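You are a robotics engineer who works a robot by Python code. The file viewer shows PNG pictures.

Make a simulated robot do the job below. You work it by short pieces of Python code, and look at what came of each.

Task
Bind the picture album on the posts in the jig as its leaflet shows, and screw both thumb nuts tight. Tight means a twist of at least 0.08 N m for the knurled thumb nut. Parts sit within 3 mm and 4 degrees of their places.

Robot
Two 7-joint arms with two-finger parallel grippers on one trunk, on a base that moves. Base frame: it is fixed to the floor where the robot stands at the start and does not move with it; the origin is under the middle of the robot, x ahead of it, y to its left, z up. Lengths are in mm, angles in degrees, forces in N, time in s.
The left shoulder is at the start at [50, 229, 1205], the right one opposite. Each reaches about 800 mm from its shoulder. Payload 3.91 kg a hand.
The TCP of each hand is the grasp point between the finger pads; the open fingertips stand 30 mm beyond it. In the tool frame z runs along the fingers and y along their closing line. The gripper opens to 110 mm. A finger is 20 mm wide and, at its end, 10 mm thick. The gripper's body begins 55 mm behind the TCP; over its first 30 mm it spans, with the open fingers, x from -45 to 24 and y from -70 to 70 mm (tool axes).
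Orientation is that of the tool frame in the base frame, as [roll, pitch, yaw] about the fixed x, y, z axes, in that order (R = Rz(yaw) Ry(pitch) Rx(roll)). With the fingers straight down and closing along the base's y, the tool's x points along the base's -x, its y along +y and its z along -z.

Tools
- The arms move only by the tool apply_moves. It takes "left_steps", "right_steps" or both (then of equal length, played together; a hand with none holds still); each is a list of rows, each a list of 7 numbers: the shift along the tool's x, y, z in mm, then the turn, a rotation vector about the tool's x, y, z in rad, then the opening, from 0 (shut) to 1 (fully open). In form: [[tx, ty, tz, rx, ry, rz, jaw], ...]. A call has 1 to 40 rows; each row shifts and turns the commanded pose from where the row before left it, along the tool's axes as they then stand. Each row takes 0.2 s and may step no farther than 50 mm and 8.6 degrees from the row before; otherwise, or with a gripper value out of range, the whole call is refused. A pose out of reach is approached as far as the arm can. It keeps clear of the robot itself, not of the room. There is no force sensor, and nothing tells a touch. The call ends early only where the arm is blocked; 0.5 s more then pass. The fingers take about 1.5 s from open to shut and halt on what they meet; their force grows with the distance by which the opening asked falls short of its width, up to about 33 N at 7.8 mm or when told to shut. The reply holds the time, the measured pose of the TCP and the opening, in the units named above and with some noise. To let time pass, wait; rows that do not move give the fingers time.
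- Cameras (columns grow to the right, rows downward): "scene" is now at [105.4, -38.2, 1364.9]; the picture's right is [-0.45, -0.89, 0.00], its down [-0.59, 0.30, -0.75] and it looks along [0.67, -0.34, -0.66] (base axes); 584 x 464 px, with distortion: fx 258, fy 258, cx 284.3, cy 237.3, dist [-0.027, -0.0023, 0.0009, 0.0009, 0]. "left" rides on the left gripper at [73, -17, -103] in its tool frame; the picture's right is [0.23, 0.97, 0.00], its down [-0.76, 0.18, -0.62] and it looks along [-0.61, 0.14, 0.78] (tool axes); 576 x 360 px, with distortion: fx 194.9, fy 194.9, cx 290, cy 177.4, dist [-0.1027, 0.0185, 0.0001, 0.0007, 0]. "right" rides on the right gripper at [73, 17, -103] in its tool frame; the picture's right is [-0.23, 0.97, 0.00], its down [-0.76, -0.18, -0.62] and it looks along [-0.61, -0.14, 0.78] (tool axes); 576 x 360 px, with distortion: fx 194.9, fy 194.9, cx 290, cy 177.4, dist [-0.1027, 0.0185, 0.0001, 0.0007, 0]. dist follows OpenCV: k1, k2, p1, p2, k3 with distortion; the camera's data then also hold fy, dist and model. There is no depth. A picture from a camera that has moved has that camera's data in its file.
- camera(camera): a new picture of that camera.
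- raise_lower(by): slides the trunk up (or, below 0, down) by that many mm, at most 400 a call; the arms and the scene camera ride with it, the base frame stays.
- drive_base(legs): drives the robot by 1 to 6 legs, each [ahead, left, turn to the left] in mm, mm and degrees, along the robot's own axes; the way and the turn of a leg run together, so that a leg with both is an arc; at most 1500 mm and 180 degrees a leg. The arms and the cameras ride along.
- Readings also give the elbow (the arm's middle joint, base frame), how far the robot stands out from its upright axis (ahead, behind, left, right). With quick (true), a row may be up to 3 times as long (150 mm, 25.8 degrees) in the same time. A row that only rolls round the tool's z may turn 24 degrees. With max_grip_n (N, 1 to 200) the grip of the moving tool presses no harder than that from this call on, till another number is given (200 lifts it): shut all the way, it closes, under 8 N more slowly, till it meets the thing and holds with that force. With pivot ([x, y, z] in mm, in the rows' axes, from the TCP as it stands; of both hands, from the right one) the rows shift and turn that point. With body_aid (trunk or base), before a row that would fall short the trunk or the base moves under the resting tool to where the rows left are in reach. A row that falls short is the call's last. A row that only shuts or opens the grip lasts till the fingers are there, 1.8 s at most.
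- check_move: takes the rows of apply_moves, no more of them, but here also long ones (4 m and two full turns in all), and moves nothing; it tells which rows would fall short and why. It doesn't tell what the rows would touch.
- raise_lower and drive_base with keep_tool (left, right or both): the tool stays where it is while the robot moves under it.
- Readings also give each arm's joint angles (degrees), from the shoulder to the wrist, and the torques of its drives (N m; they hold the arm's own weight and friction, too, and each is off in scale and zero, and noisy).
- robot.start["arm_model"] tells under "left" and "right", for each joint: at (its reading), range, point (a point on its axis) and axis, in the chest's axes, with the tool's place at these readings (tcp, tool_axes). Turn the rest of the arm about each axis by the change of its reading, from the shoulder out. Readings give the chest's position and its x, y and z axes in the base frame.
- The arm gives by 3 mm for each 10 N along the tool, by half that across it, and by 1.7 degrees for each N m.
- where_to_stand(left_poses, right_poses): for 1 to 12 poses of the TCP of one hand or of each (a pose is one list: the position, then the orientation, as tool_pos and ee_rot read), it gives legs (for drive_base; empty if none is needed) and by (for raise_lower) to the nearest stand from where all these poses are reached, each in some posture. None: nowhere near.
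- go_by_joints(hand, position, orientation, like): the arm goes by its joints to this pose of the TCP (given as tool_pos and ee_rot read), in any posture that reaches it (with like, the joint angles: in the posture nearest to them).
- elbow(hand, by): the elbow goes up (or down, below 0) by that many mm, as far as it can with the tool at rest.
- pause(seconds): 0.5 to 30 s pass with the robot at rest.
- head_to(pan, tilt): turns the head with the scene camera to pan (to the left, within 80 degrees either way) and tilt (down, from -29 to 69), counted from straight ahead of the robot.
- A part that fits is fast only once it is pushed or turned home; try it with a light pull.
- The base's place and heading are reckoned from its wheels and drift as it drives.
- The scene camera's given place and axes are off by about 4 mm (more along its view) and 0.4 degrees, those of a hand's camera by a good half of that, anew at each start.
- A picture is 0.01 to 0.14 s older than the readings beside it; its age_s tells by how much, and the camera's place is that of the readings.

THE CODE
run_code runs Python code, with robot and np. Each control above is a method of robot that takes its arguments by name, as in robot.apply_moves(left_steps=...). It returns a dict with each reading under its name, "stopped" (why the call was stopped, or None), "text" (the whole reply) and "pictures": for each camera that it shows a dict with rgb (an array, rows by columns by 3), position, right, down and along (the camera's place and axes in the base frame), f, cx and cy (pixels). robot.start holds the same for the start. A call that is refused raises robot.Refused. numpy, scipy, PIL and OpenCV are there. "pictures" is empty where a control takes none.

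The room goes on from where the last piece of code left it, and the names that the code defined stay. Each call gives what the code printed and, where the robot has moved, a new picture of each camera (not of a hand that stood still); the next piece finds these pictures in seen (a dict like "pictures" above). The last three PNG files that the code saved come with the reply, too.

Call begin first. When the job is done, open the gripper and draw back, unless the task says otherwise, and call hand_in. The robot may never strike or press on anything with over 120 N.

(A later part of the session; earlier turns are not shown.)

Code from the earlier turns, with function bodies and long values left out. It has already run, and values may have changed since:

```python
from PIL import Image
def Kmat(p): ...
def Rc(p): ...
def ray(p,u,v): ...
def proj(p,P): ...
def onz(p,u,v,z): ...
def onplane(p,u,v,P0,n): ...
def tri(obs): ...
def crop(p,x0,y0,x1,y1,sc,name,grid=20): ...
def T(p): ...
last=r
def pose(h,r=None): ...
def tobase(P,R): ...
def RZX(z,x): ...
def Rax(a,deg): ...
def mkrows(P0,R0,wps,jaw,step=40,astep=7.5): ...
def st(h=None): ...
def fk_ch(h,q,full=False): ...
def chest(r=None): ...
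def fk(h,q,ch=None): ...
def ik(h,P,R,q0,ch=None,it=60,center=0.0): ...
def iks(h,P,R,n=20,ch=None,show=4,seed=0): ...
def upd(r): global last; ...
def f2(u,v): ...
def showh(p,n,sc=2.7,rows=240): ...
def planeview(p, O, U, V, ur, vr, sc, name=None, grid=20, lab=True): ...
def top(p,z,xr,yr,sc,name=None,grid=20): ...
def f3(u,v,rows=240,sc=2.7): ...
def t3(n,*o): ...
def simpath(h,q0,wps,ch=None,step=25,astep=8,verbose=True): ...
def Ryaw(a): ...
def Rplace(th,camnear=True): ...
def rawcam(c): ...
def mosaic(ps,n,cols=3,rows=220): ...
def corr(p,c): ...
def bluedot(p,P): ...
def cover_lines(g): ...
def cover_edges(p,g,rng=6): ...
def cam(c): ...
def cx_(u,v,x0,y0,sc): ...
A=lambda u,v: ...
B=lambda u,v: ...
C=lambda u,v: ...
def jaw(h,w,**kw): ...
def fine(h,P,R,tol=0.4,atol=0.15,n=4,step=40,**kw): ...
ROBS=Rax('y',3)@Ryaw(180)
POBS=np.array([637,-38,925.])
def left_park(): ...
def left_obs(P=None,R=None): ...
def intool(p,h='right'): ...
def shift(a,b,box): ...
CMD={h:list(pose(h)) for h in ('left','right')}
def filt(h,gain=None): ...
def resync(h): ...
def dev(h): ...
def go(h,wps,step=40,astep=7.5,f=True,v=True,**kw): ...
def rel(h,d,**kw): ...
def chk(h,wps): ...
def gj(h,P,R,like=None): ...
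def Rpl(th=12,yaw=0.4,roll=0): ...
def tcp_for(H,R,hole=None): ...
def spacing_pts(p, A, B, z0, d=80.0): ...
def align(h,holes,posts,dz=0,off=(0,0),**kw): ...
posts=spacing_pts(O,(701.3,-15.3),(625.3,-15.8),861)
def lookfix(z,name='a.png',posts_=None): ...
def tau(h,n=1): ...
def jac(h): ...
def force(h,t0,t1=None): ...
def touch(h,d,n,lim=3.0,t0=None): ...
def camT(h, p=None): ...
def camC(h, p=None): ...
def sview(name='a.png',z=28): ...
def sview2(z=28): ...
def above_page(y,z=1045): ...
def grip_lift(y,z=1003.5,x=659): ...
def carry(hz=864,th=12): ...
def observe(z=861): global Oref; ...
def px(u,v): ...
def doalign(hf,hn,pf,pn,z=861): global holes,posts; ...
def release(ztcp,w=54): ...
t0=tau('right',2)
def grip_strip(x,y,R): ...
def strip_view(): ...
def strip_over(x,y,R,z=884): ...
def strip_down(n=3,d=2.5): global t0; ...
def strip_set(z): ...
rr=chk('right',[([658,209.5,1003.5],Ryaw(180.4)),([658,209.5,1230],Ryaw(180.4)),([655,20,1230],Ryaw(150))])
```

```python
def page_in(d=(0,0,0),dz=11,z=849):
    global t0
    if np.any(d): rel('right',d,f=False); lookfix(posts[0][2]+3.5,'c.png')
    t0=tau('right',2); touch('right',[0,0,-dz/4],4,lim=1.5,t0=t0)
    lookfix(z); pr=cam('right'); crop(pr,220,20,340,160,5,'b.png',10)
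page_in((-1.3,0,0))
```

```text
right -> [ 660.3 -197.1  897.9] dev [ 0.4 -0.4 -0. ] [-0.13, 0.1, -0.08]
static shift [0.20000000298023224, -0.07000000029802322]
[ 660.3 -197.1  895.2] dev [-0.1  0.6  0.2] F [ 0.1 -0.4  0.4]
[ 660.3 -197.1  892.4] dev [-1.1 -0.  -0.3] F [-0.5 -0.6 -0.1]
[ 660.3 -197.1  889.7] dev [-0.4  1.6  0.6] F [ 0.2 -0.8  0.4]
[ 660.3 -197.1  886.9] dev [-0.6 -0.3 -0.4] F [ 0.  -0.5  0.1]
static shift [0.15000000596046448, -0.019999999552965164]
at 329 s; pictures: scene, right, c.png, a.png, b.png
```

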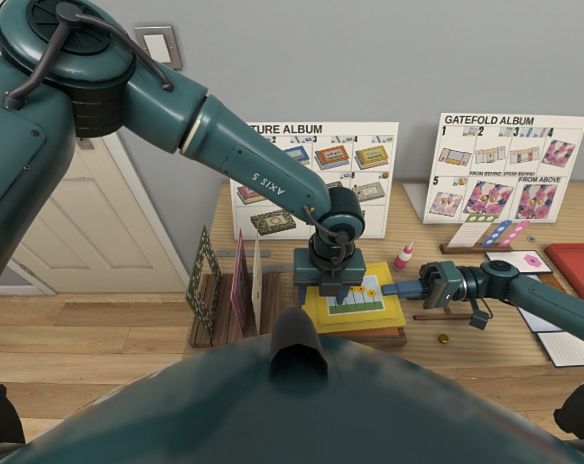

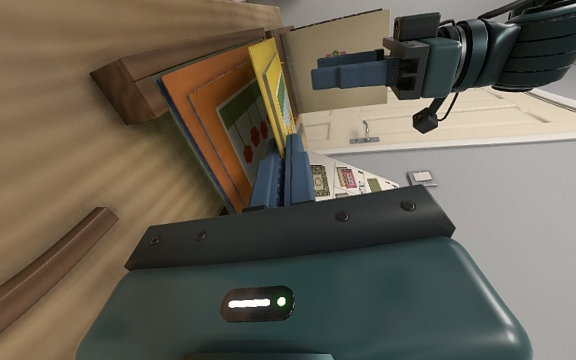

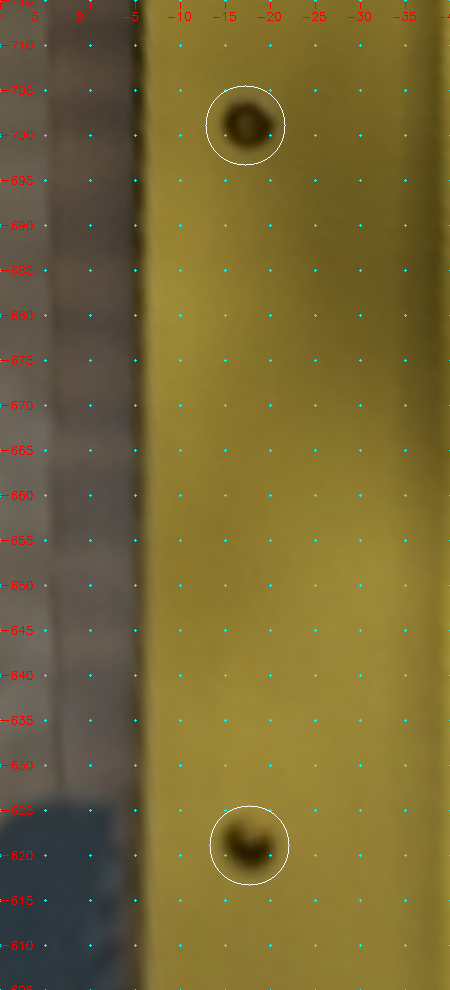

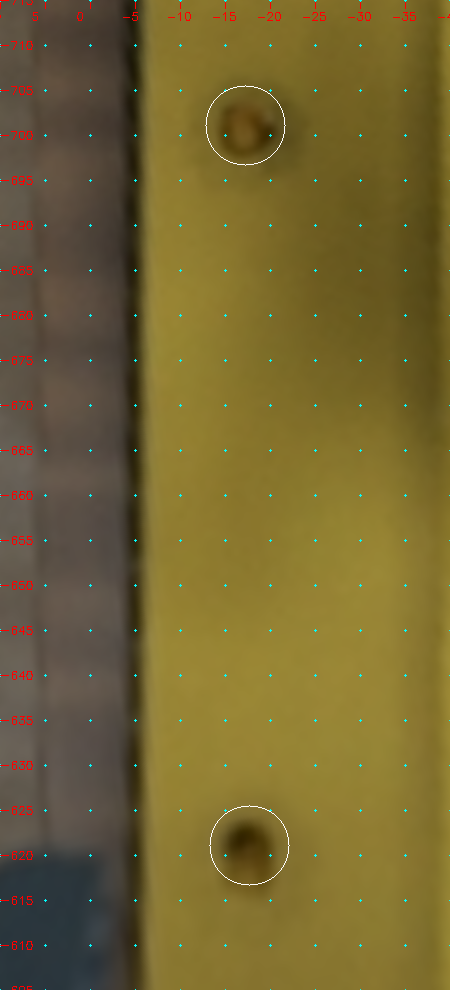

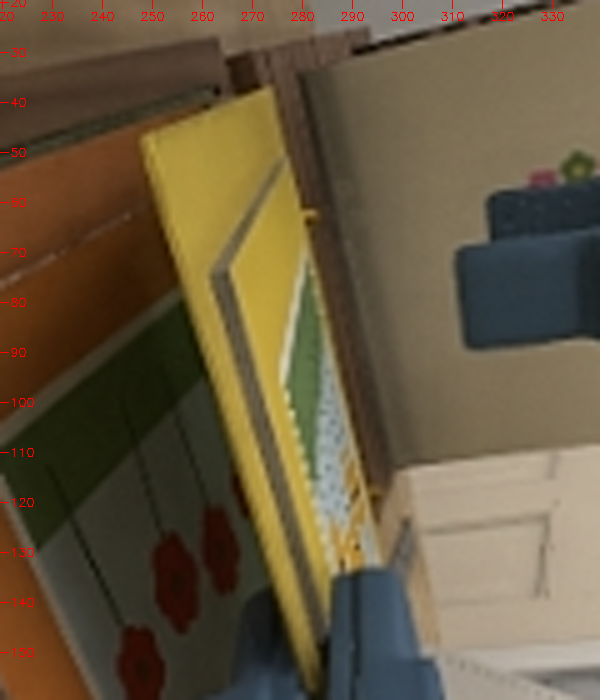

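```python
release(881.2)
rel('right',[0,-10,70]); go('right',[([660,-400,1030],Ryaw(0))])
jaw('left',36)
wps=[([660,-45,1060],Ryaw(180)),([790,20,1080],Ryaw(130)),([815,120,1060],Ryaw(90)),([824,144,900],Ryaw(90))]
chk('left',wps); print(simpath('left',last['left_joint angles'],wps+[([824,144,830],Ryaw(90))])[1:])
```

```text
[ 660.3 -197.1  884.1] dev [-0.7  0.   1.2] F [ 0.  -0.6  0.8]
[ 660.3 -197.1  881.2] dev [ 0.  -0.2  0.8] F [-0.  -0.7  0.6]
right -> [ 660.3 -237.1  881.2] dev [0.6 0.3 0.8] [-0.13, -0.0, -0.08]
right -> [ 660.3 -247.1  951.2] dev [0.1 0.4 0.3] [-0.23, 0.1, -0.18]
right -> [ 660. -400. 1030.] dev [1.2 0.  0.9] [-0.0, -0.1, -0.2]
every row is in reach
    [ 660.  -45. 1060.] q [ 111.    1. -103.   96.  -70.   77.   90.] elb [ 639.  248. 1313.] e 0.0 m 24
    [ 790.   20. 1080.] q [105.   8. -99.  75. -74.  87.  15.] elb [ 648.  285. 1281.] e 0.0 m 28
    [ 815.  120. 1060.] q [ 102.   23. -100.   81.  -78.   86.  -33.] elb [ 635.  361. 1265.] e 0.0 m 29
    [824. 144. 900.] q [  85.   23. -103.   77.  -91.   74.  -36.] elb [ 638.  365. 1174.] e 0.0 m 41
    [824. 144. 830.] q [  76.   20. -103.   69.  -96.   69.  -38.] elb [ 635.  350. 1131.] e 0.0 m 43
(19.239645302166032, np.float64(3.2919529669980085e-13))
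at 339 s; pictures: scene, right, left, b.png
```

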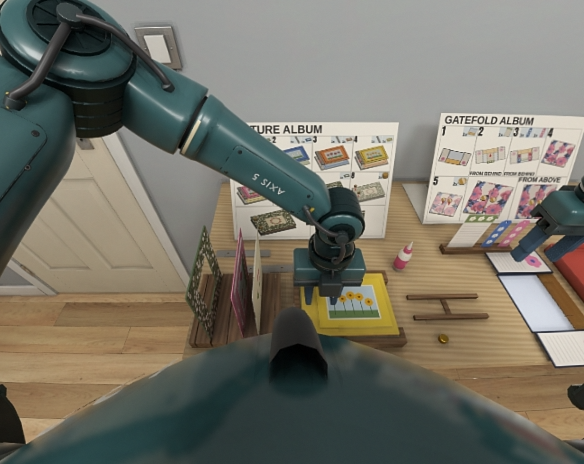

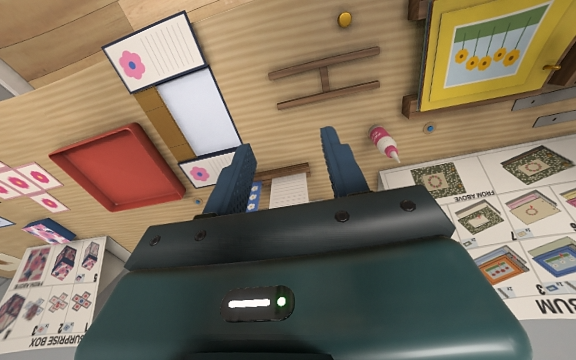

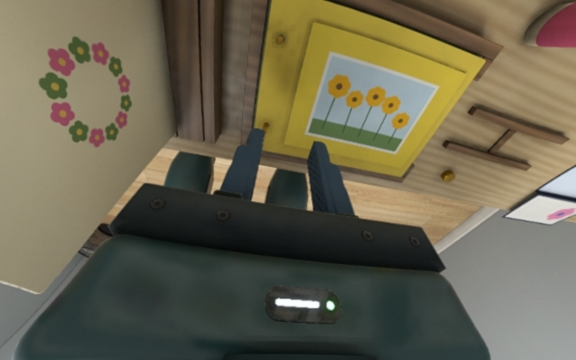

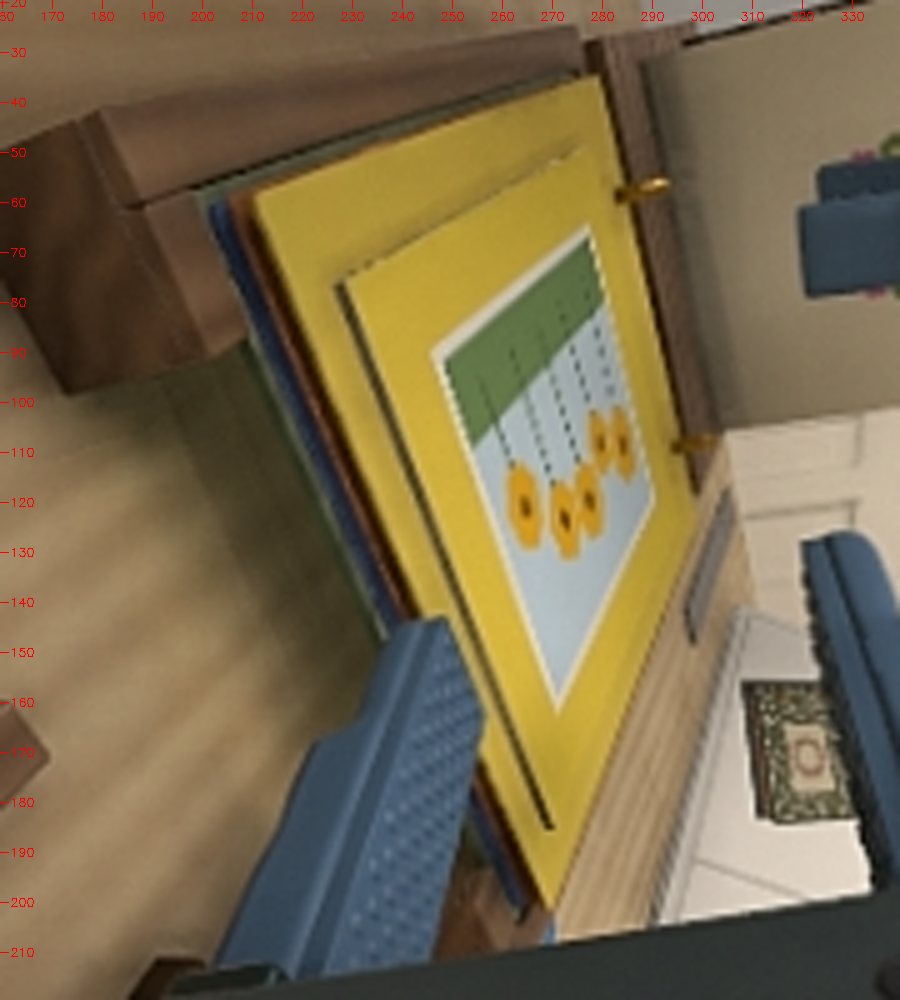

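```python
def clear(h,pts):
    J=fk(h,last[h+'_joint angles'])[2]; a,b=J[4],J[5]; out=[]
    for p in pts:
        p=np.array(p,float); t=np.clip((p-a)@(b-a)/((b-a)@(b-a)),-0.5,1); out.append(round(float(np.linalg.norm(a+t*(b-a)-p))))
    return out
RKP=[(734,181,1007),(660,181,1007),(730,115,1002),(730,83,1002),(660,83,1002)]
go('left',wps[:3]+[([824,144,930],Ryaw(90))]); st('left'); print(clear('left',RKP))
upd(robot.elbow(hand='left',by=70)); st('left'); print(clear('left',RKP),dev('left'))
pc=camC('left'); top(pc,802,(720,880),(-10,230),5,'a.png',10);
```

```text
left -> [824. 144. 930.] dev [ 0.2  0.7 -1.8] [0.0, 0.2, 0.0]
left P [824.2 144.7 928.2] z [-0.003, 0.0, -1.0] x [-0.0, -1.0, -0.0] w 36.4 q [95.1, 21.7, -114.5, 77.9, -80.0, 69.1, -36.8] elb [ 639.9  358.2 1224.4]
[143, 186, 153, 162, 211]
left P [825.5 145.5 930.1] z [-0.002, -0.002, -1.0] x [-0.0, -1.0, 0.002] w 36.4 q [109.7, 10.9, -141.4, 78.0, -53.7, 52.2, -45.0] elb [ 638.9  306.6 1294.5]
[149, 198, 154, 163, 212] (array([1.5, 1.4, 0.4]), array([-0.1,  0.1, -0. ]))
at 345 s; pictures: scene, left, a.png
```

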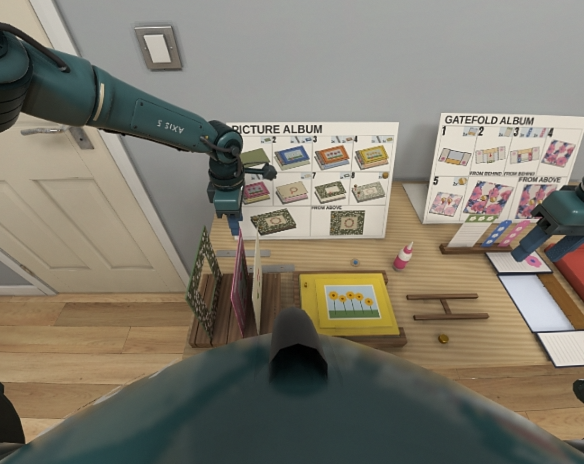

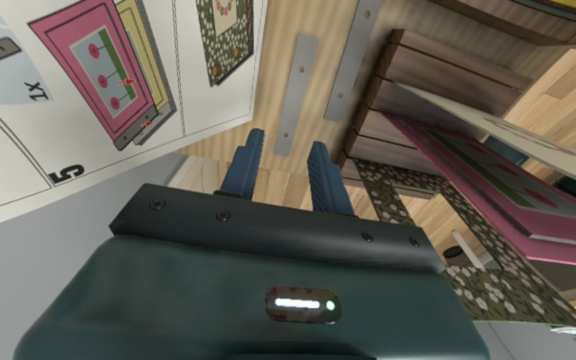

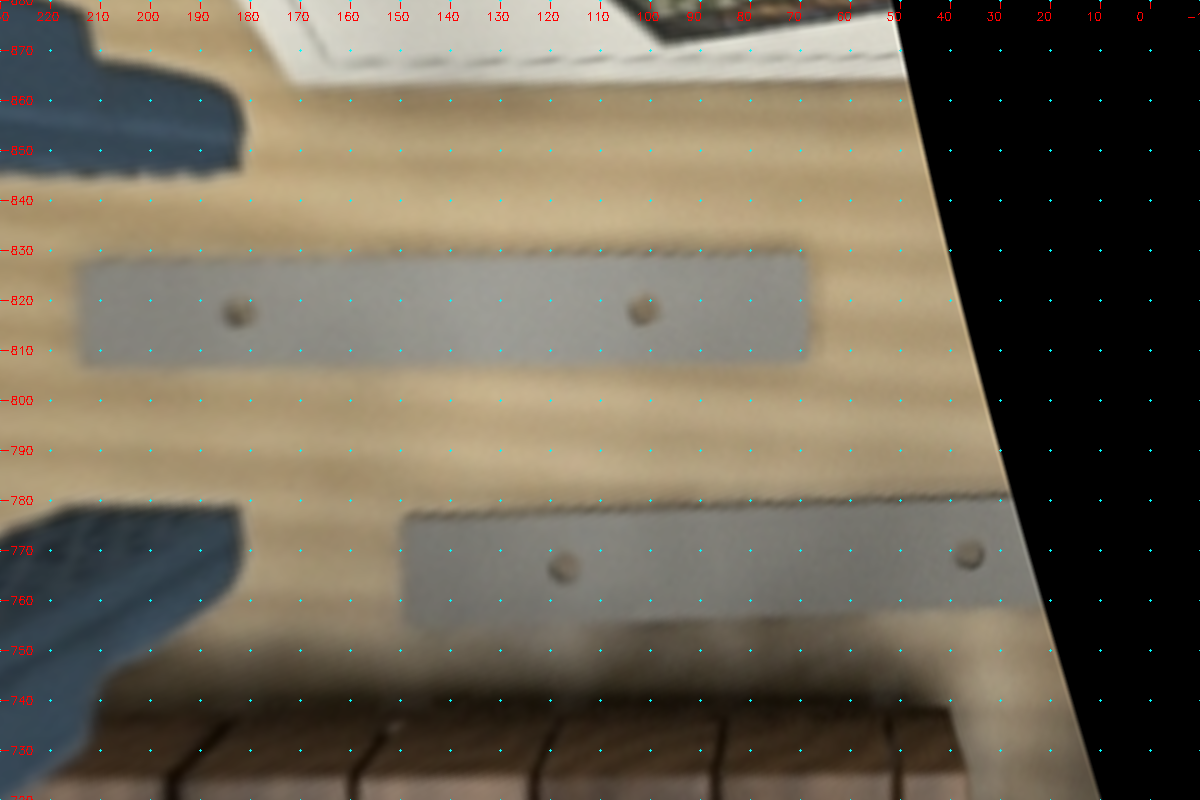

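```python
go('left',[([818,141,865],Ryaw(90.4))],step=15); st('left'); print(clear('left',RKP))
pc=camC('left'); top(pc,803,(740,880),(40,230),6,'a.png',10)
pt=camT('left'); planeview(pt,[10,0,0],[0,1,0],[0,0,1],(-45,45),(45,-45),7,'b.png',5);
```

```text
left -> [818. 141. 865.] dev [-0.7  1.2 -1.1] [-0.0, 0.1, -0.4]
left P [817.3 142.2 863.9] z [-0.002, 0.0, -1.0] x [-0.0, -1.0, -0.0] w 36.4 q [94.9, 16.1, -127.9, 75.3, -73.9, 56.4, -37.4] elb [ 649.9  331.2 1213.8]
[97, 151, 107, 119, 177]
at 347 s; pictures: scene, left, a.png, b.png
```

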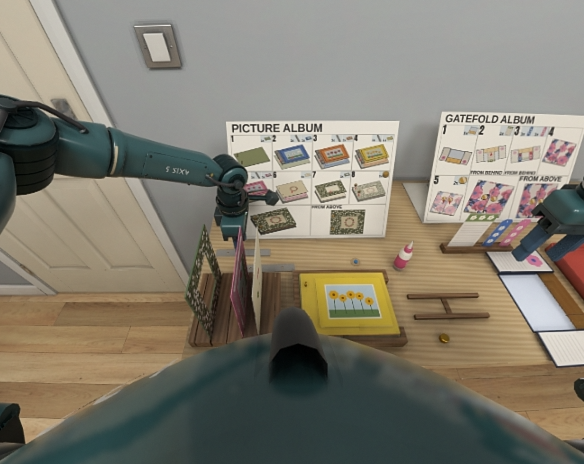

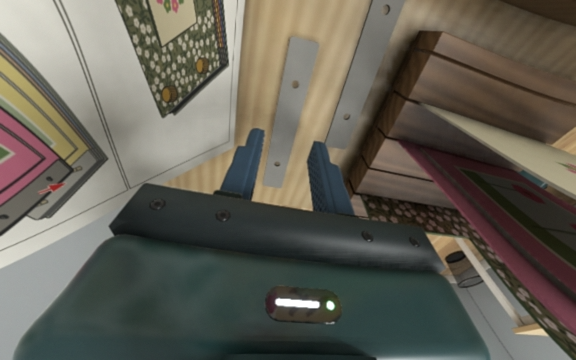

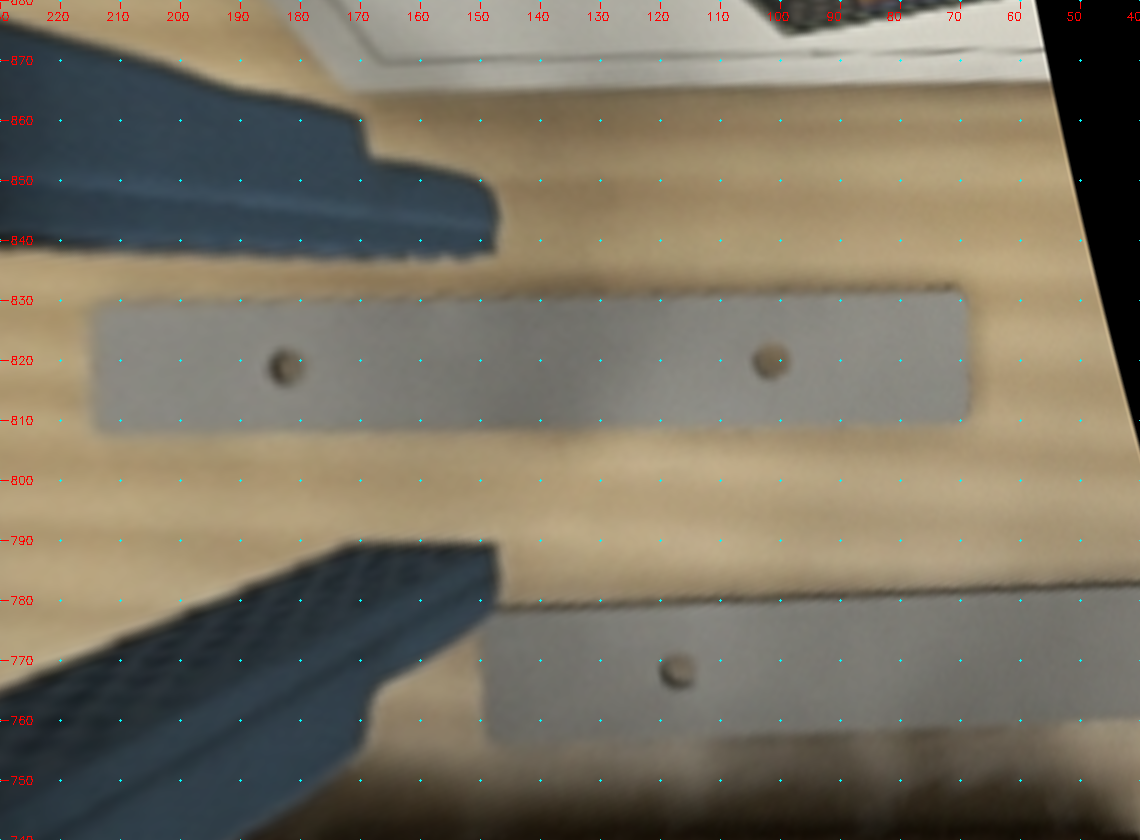

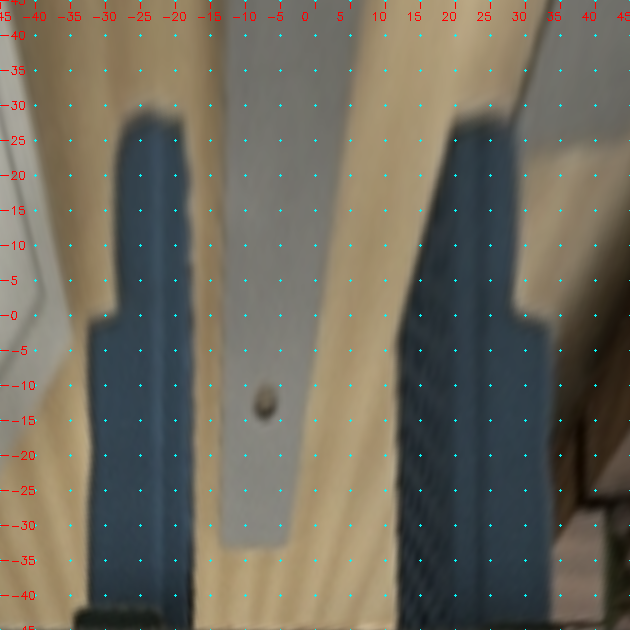

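```python
def grip_strip(x,y,R,h='right'):
    go(h,[([x,y,848],R)],step=15); rel(h,[0,0,-11],step=4)
    t0=tau(h,2); hit=touch(h,[0,0,-1.5],9,lim=3,t0=t0)
    if not hit: raise RuntimeError('no table')
    rel(h,[0,0,1.2],f=False); jaw(h,0,max_grip_n=15); w=last[h+'_gripper_width']
    rel(h,[0,0,25],step=5); print('width',w,last[h+'_gripper_width'])
grip_strip(819.7,141,Ryaw(90.7),'left'); print(clear('left',RKP))
pt=camT('left'); planeview(pt,[0,0,26],[0,1,0],[1,0,0],(30,-30),(-70,80),7,'a.png',5);
```

```text
left -> [819.7 141.  848. ] dev [0.5 0.5 1.5] [0.1, 0.0, -0.2]
left -> [819.8 141.1 837.2] dev [-0.8  0.5  0.3] [0.08, 0.0, -0.17]
[819.7 141.2 835.8] dev [-0.2  0.3 -0.8] F [-0.2  0.2  0.1]
[819.7 141.2 834.3] dev [ 0.4 -0.1  0.5] F [-0.1  0.1  0.4]
[819.7 141.2 832.8] dev [ 1.2 -0.8 -0.4] F [-0.3  0.2  0.7]
[819.7 141.2 831.3] dev [-0.6 -1.5  1.1] F [-0.1  0.3  0.9]
[819.7 141.2 829.8] dev [ 0.1 -0.2  0.6] F [-0.1  0.4  0.9]
[819.7 141.2 828.3] dev [ 0.1 -0.2  1.8] F [0.5 1.2 4.7]
left -> [819.7 141.2 829.5] dev [ 0.1 -0.2  0.6] [0.07, 0.0, -0.14]
left -> [819.7 141.2 854.5] dev [ 0.7 -0.8  0.7] [0.07, 0.0, -0.14]
width 21.4 21.4
[89, 144, 103, 116, 175]
at 355 s; pictures: scene, left, a.png
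```

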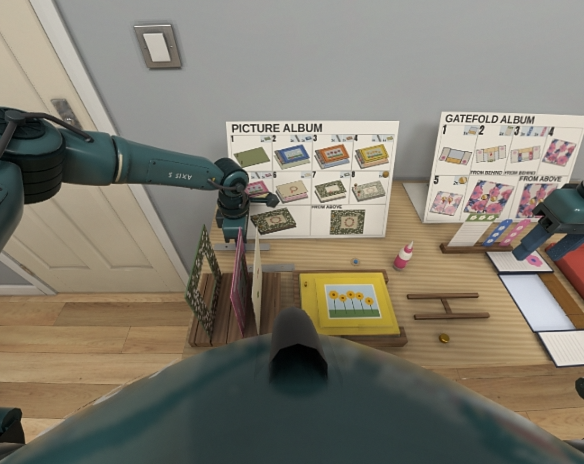

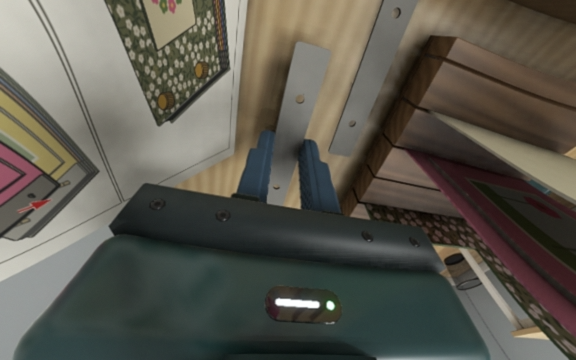

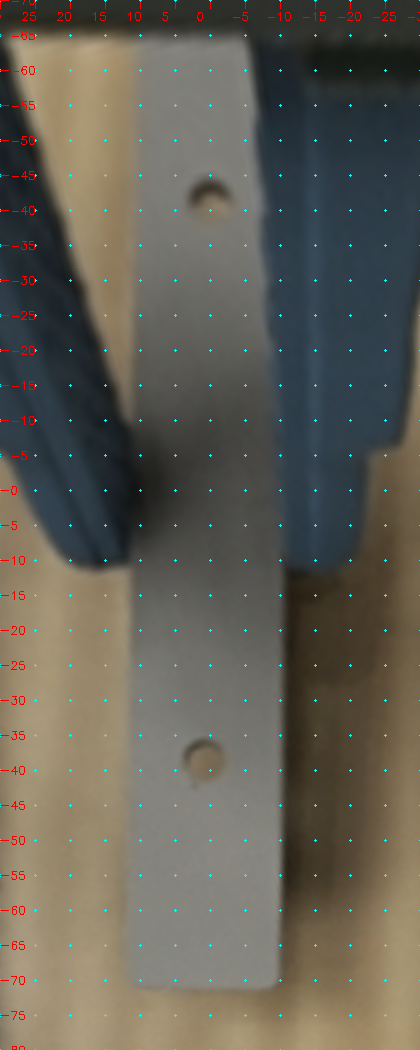

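```python
def strip_view(h='right',z=28,zt=851):
    pt=camT(h); 
    pc=camC(h); top(pc,zt,(590,730),(-60,20),8,'b.png',5)
    planeview(pt,[0,0,z],[0,1,0],[1,0,0],(40,-40),(-70,80),7,'a.png',5)
go('left',[([815,135,1070],Ryaw(90.7)),([780,-20,1070],Ryaw(140)),([680,-50,1050],Ryaw(181)),([661,-45,940],Ryaw(181)),([661,-36,890],Ryaw(181))],step=30)
print(clear('left',RKP)); strip_view('left',26,853)
```

```text
left -> [661. -36. 890.] dev [-0.4 -0.5 -0.6] [0.0, -0.1, -0.1]
[206, 193, 170, 152, 135]
at 361 s; pictures: scene, left, b.png, a.png
```

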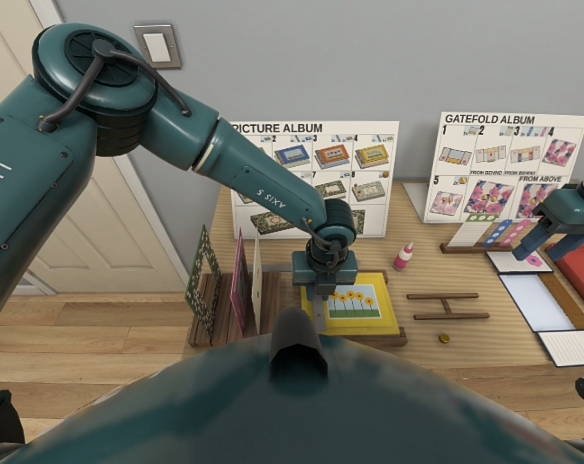

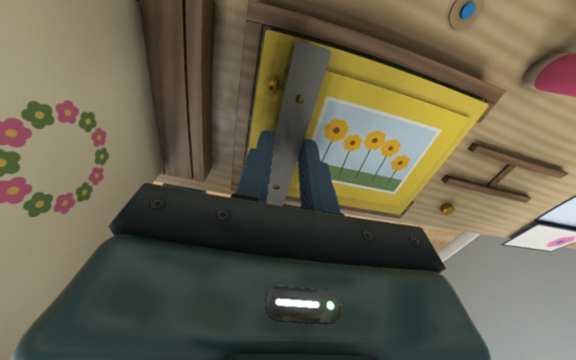

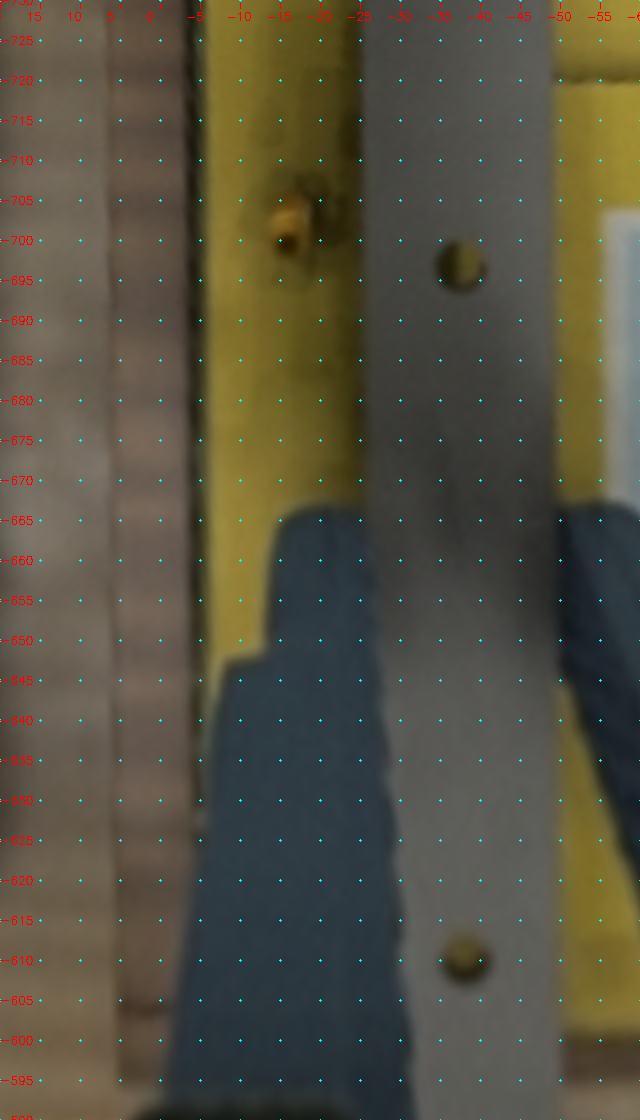

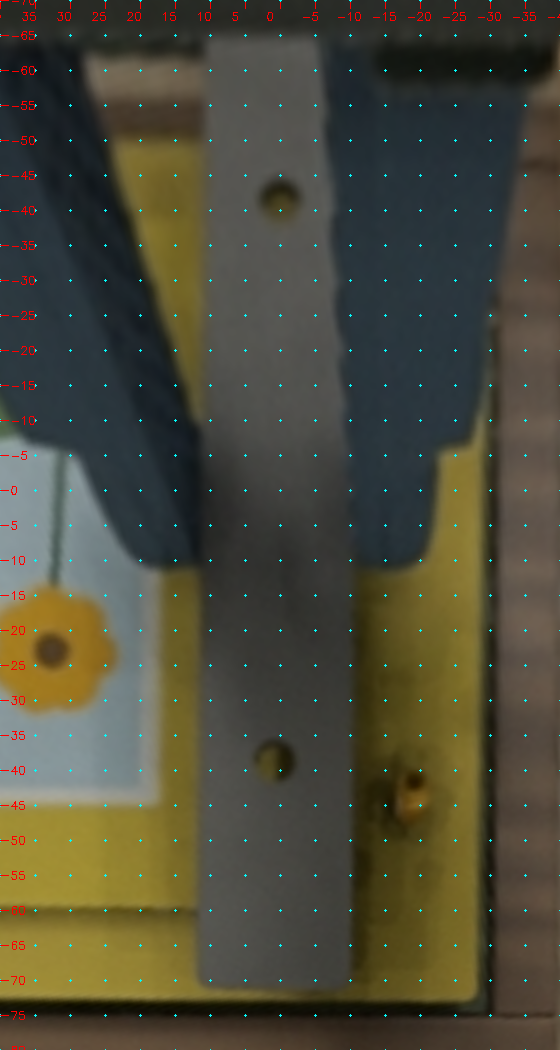

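```python
def sview2(h='right',z=None):
    z=z or (28 if h=='right' else 26)
    pt=camT(h); a=planeview(pt,[0,0,z],[0,1,0],[1,0,0],(10,-10),(-52,-28),14,None,5); b=planeview(pt,[0,0,z],[0,1,0],[1,0,0],(10,-10),(28,52),14,None,5)
    return np.clip(np.vstack([a,b])*1.6,0,255).astype(np.uint8)
def strip_over(x,y,R,z=884,h='right'):
    go(h,[([x,y,CMD[h][0][2]],R)],step=8,f=False); go(h,[([x,y,z],R)],f=False,step=4)
def strip_down(n=3,d=2.5,h='right'):
    global t0
    t0=tau(h,2); ims=[sview2(h)]
    for i in range(n):
        hit=touch(h,[0,0,-d],1,t0=t0,lim=2.2); ims.append(sview2(h))
        if hit: break
    Image.fromarray(np.hstack(ims)).save('a.png')
strip_over(661,-15.7,Ryaw(181),885,'left'); strip_down(1,1.8,'left')
```

```text
left -> [661.  -15.7 889.9] dev [ 0.3  0.6 -1.8] [0.0, -0.1, -0.1]
left -> [661.  -15.7 885. ] dev [-1.7 -0.1 -1. ] [0.0, -0.1, -0.1]
[661.  -15.7 883.2] dev [-0.4 -1.1  0.1] F [-0.5  0.4  1.9]
at 364 s; pictures: scene, left, a.png
```

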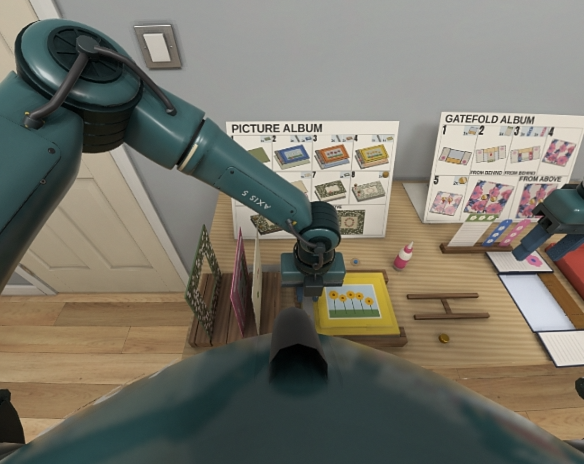

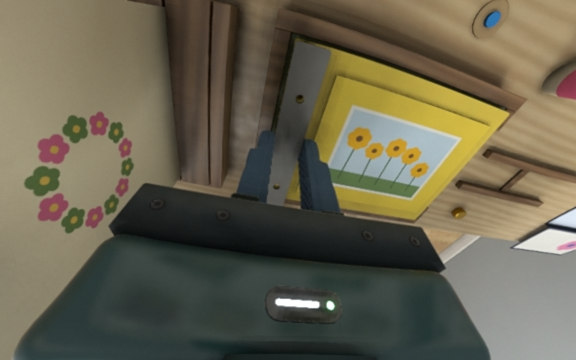

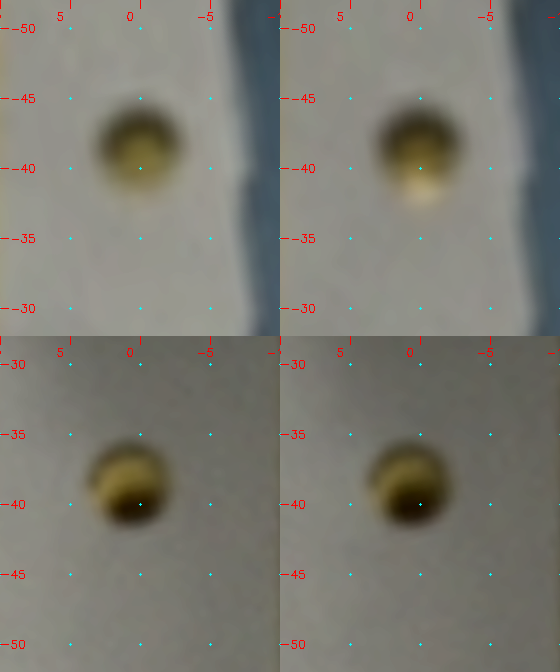

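```python
rel('left',[0.4,0,0],f=False); strip_down(3,2.3,'left')
```

```text
left -> [661.4 -15.7 883.2] dev [1.3 0.2 0.6] [0.0, -0.1, -0.1]
[661.4 -15.7 880.9] dev [ 0.4 -0.7 -0.1] F [-0.6  0.6  1.5]
[661.4 -15.7 878.6] dev [ 1.2 -1.4 -1.1] F [-0.4  0.6  2.1]
[661.4 -15.7 876.3] dev [-0.4 -1.1  0.1] F [-0.5  0.9  2.4]
at 366 s; pictures: scene, left, a.png
```

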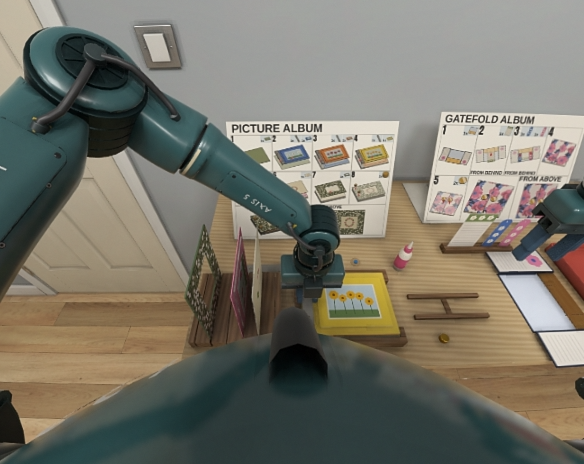

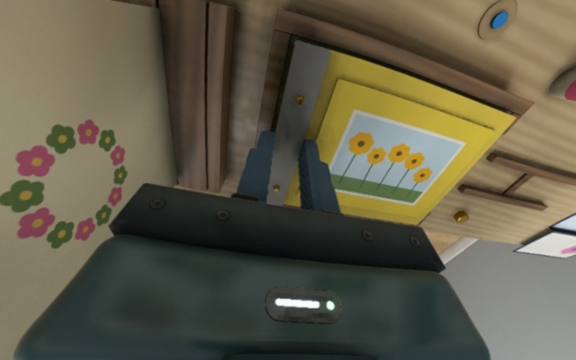

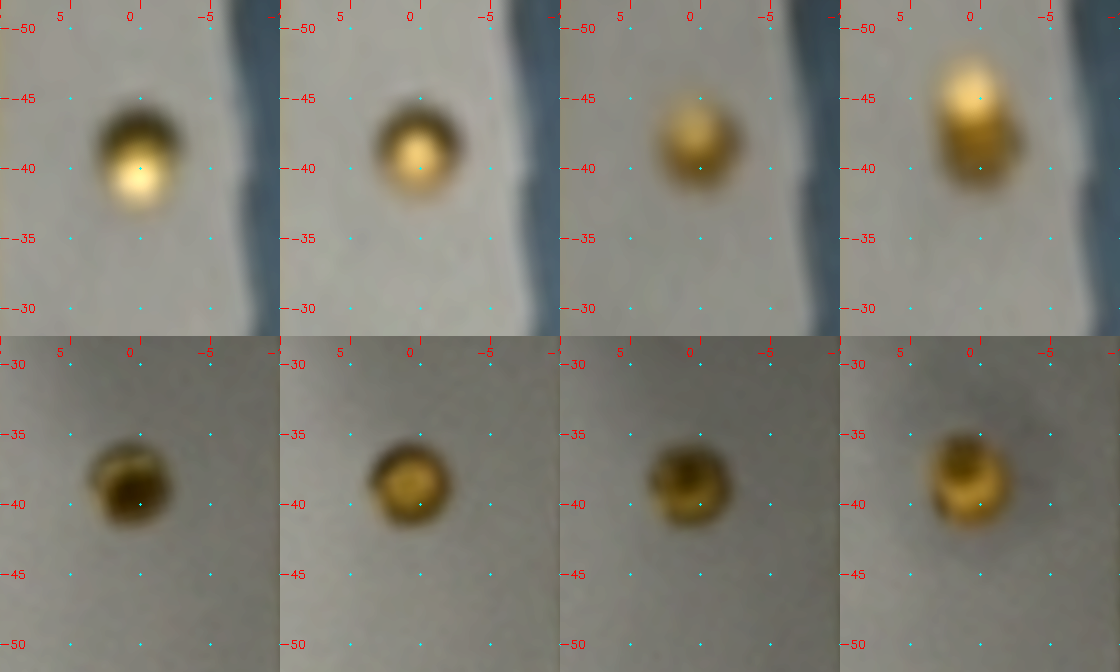

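```python
def strip_set(z,h='right'):
    dz=z-CMD[h][0][2]; n=int(np.ceil(abs(dz)/3.5)); t0=tau(h,2)
    hit=touch(h,[0,0,dz/n],n,t0=t0,lim=4)
    if hit: raise RuntimeError('contact')
    jaw(h,30); rel(h,[0,0,45],step=15); jaw(h,60); go(h,[(POBS,ROBS)])
    pc=cam(h); top(pc,z-30,(570,750),(-120,30),5,'b.png',10)
strip_set(868.5,'left'); left_park()
go('right',[([660,-200,1100],Ryaw(0))]); above_page(114)
```

```text
[661.4 -15.7 873.7] dev [0.9 0.3 0.1] F [-0.3 -0.   0.4]
[661.4 -15.7 871.1] dev [1.6 0.  0.6] F [-0.4  0.2  0.2]
[661.4 -15.7 868.5] dev [ 0.3 -0.4 -0.3] F [-0.5  0.3  1.5]
left -> [661.4 -15.7 913.5] dev [ 0.3 -0.6  1. ] [0.2, -0.1, -0.1]
left -> [637. -38. 925.] dev [-1.6 -0.3 -0.9] [0.1, -0.2, 0.09]
left -> [ 640.  430. 1130.] dev [-0.3 -0.1 -1.2] [-0.1, 0.0, -0.1]
right -> [ 660. -200. 1100.] dev [-0.2 -0.  -0.6] [-0.0, -0.1, -0.3]
right -> [ 658.5  114.  1045. ] dev [-1.   0.1  1.1] [0.4, 0.2, 0.1]
at 385 s; pictures: scene, right, left, b.png, a.png
```

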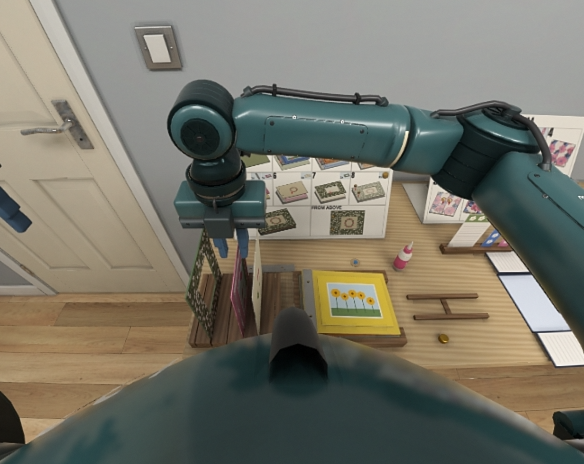

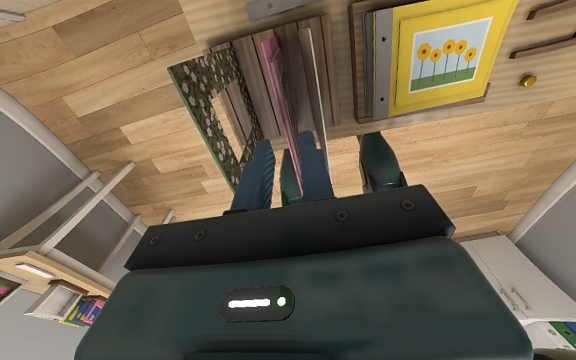

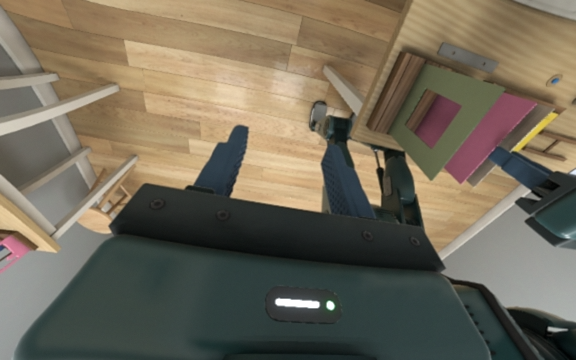

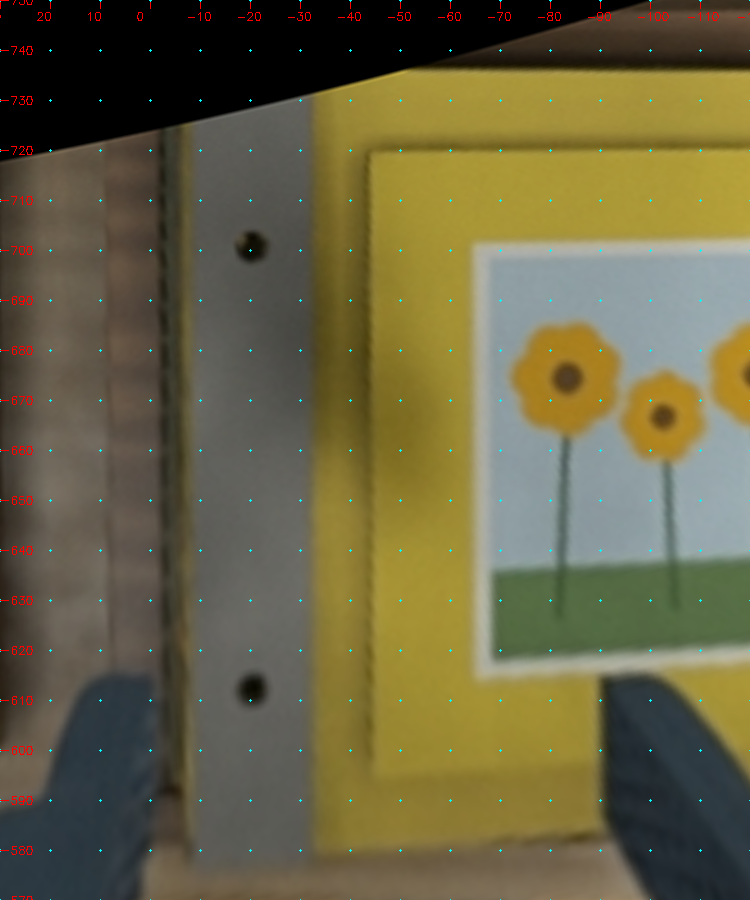

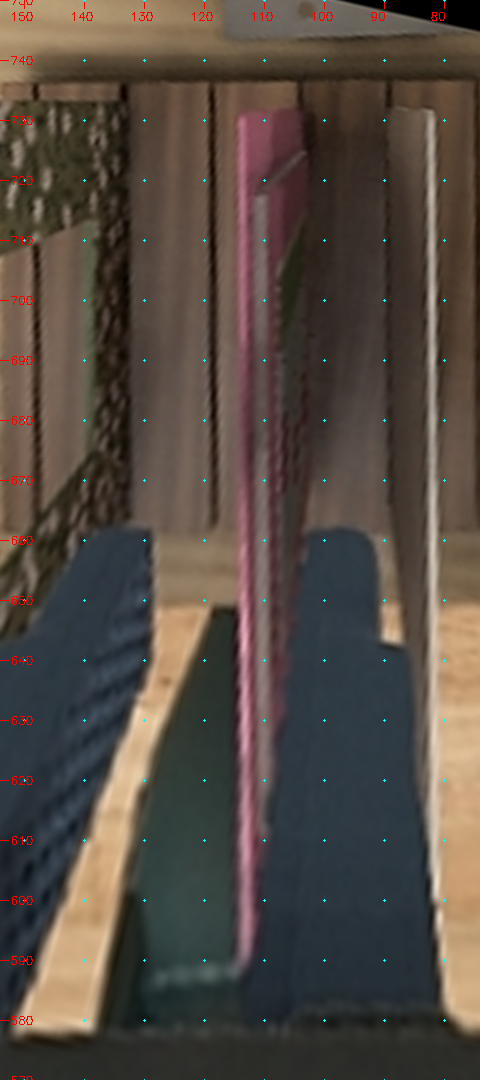

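```python
crop(T(seen['right']),330,0,530,140,6,'a.png',10)
go('right',[([658,114,1100],Ryaw(180)),([660,-60,1110],Ryaw(90)),([660,-200,1100],Ryaw(0)),([660,-250,980],Rpl(30)),([660,-245,885],Rpl(12))]); jaw('right',60)
pr=camC('right'); crop(pr,180,20,330,220,5,'b.png',10)
planeview(pr,[0,-16,0],[1,0,0],[0,0,1],(570,750),(880,810),7,'c.png',5);
```

```text
right -> [ 660. -245.  885.] dev [1.1 0.8 1.2] [0.4, -0.3, 0.2]
at 394 s; pictures: scene, right, a.png, b.png, c.png
```

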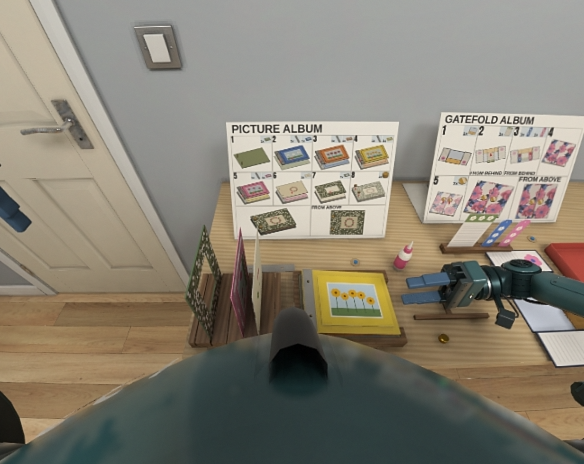

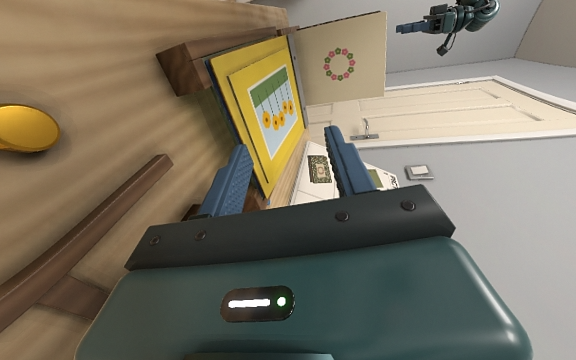

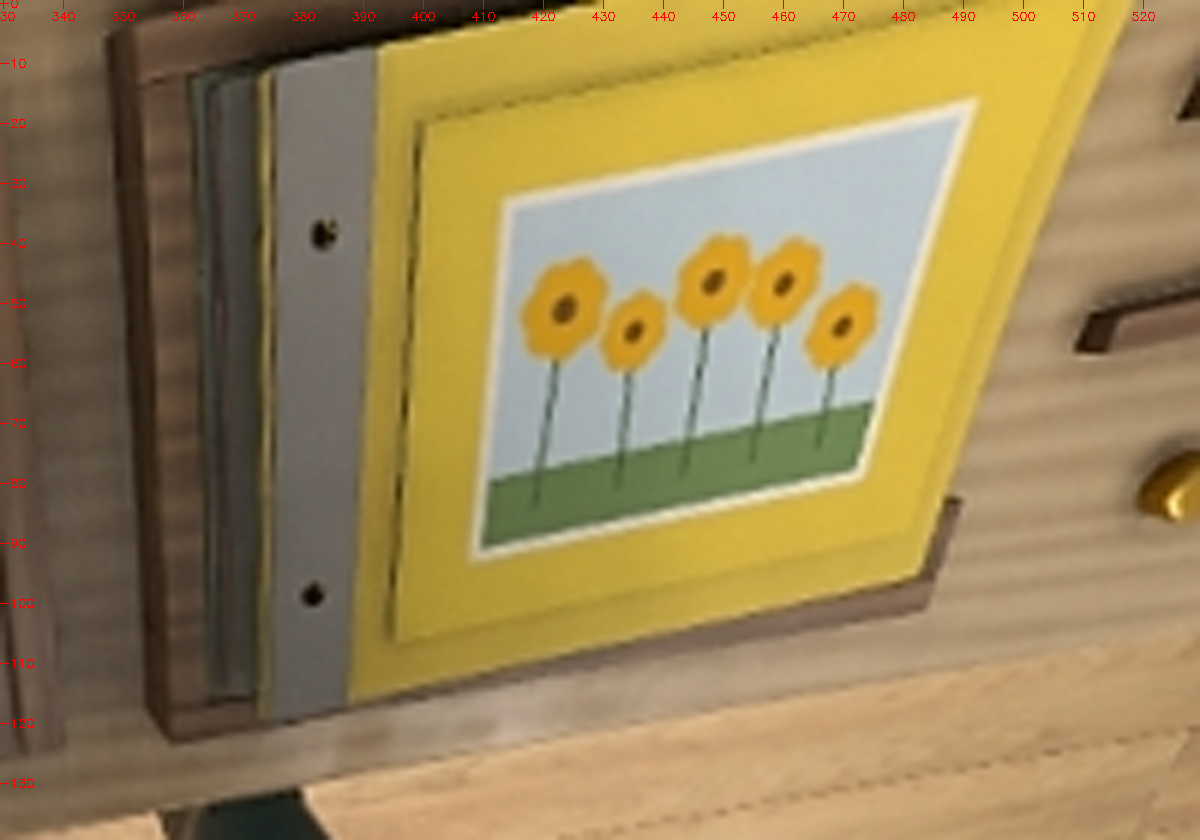

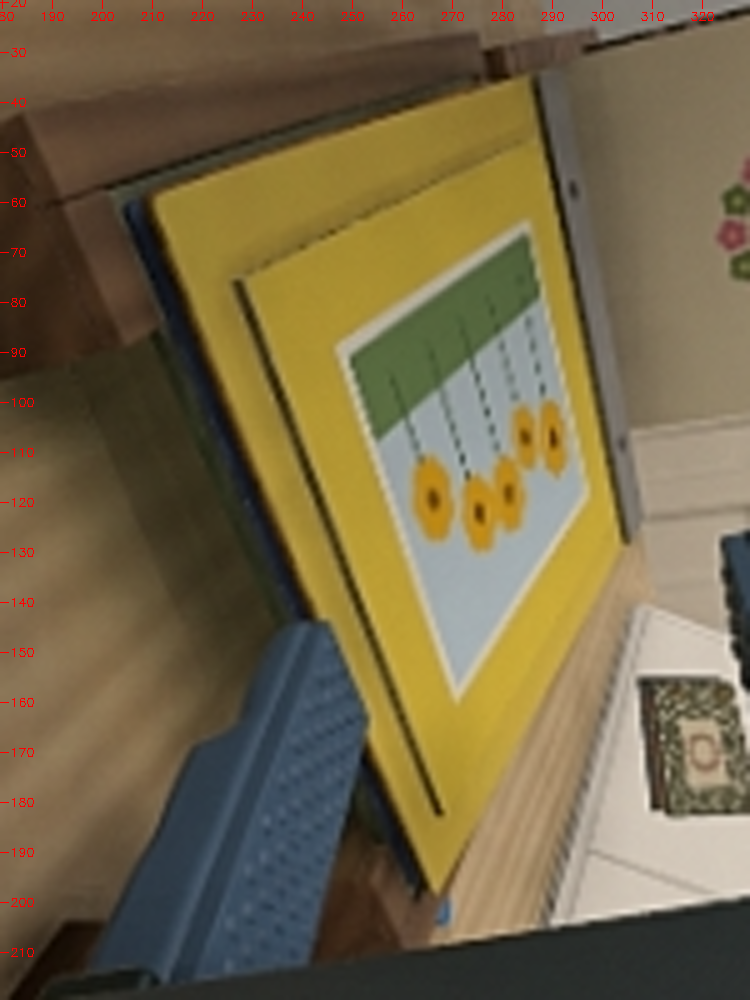

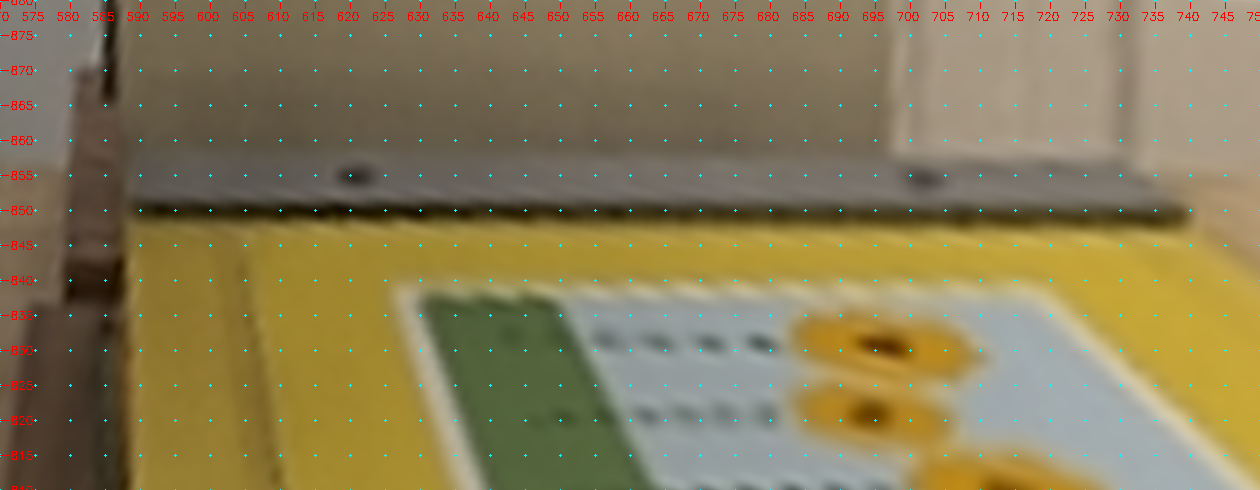

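```python
rel('right',[0,-10,70]); jaw('right',0,max_grip_n=200)
Rt=Rax('x',5.7)@Ryaw(0.3)
go('right',[([660,-200,1000],Ryaw(0)),([660,-66,940],Rt),([660,-64,897],Rt)],step=30)
pc=camC('right'); PREF=pc; print(pc['position'])
top(pc,857,(575,740),(-45,15),7,'a.png',5); top(pc,826,(560,660),(-50,20),10,'b.png',5);
```

```text
right -> [ 660.2 -254.9  955.2] dev [ 1.1 -1.4  1.1] [-0.36, -0.06, 0.17]
right -> [660. -64. 897.] dev [ 0.7 -0.4 -0.1] [0.1, 0.03, -0.1]
[ 585.5  -53.6 1002.7]
at 400 s; pictures: scene, right, a.png, b.png
```

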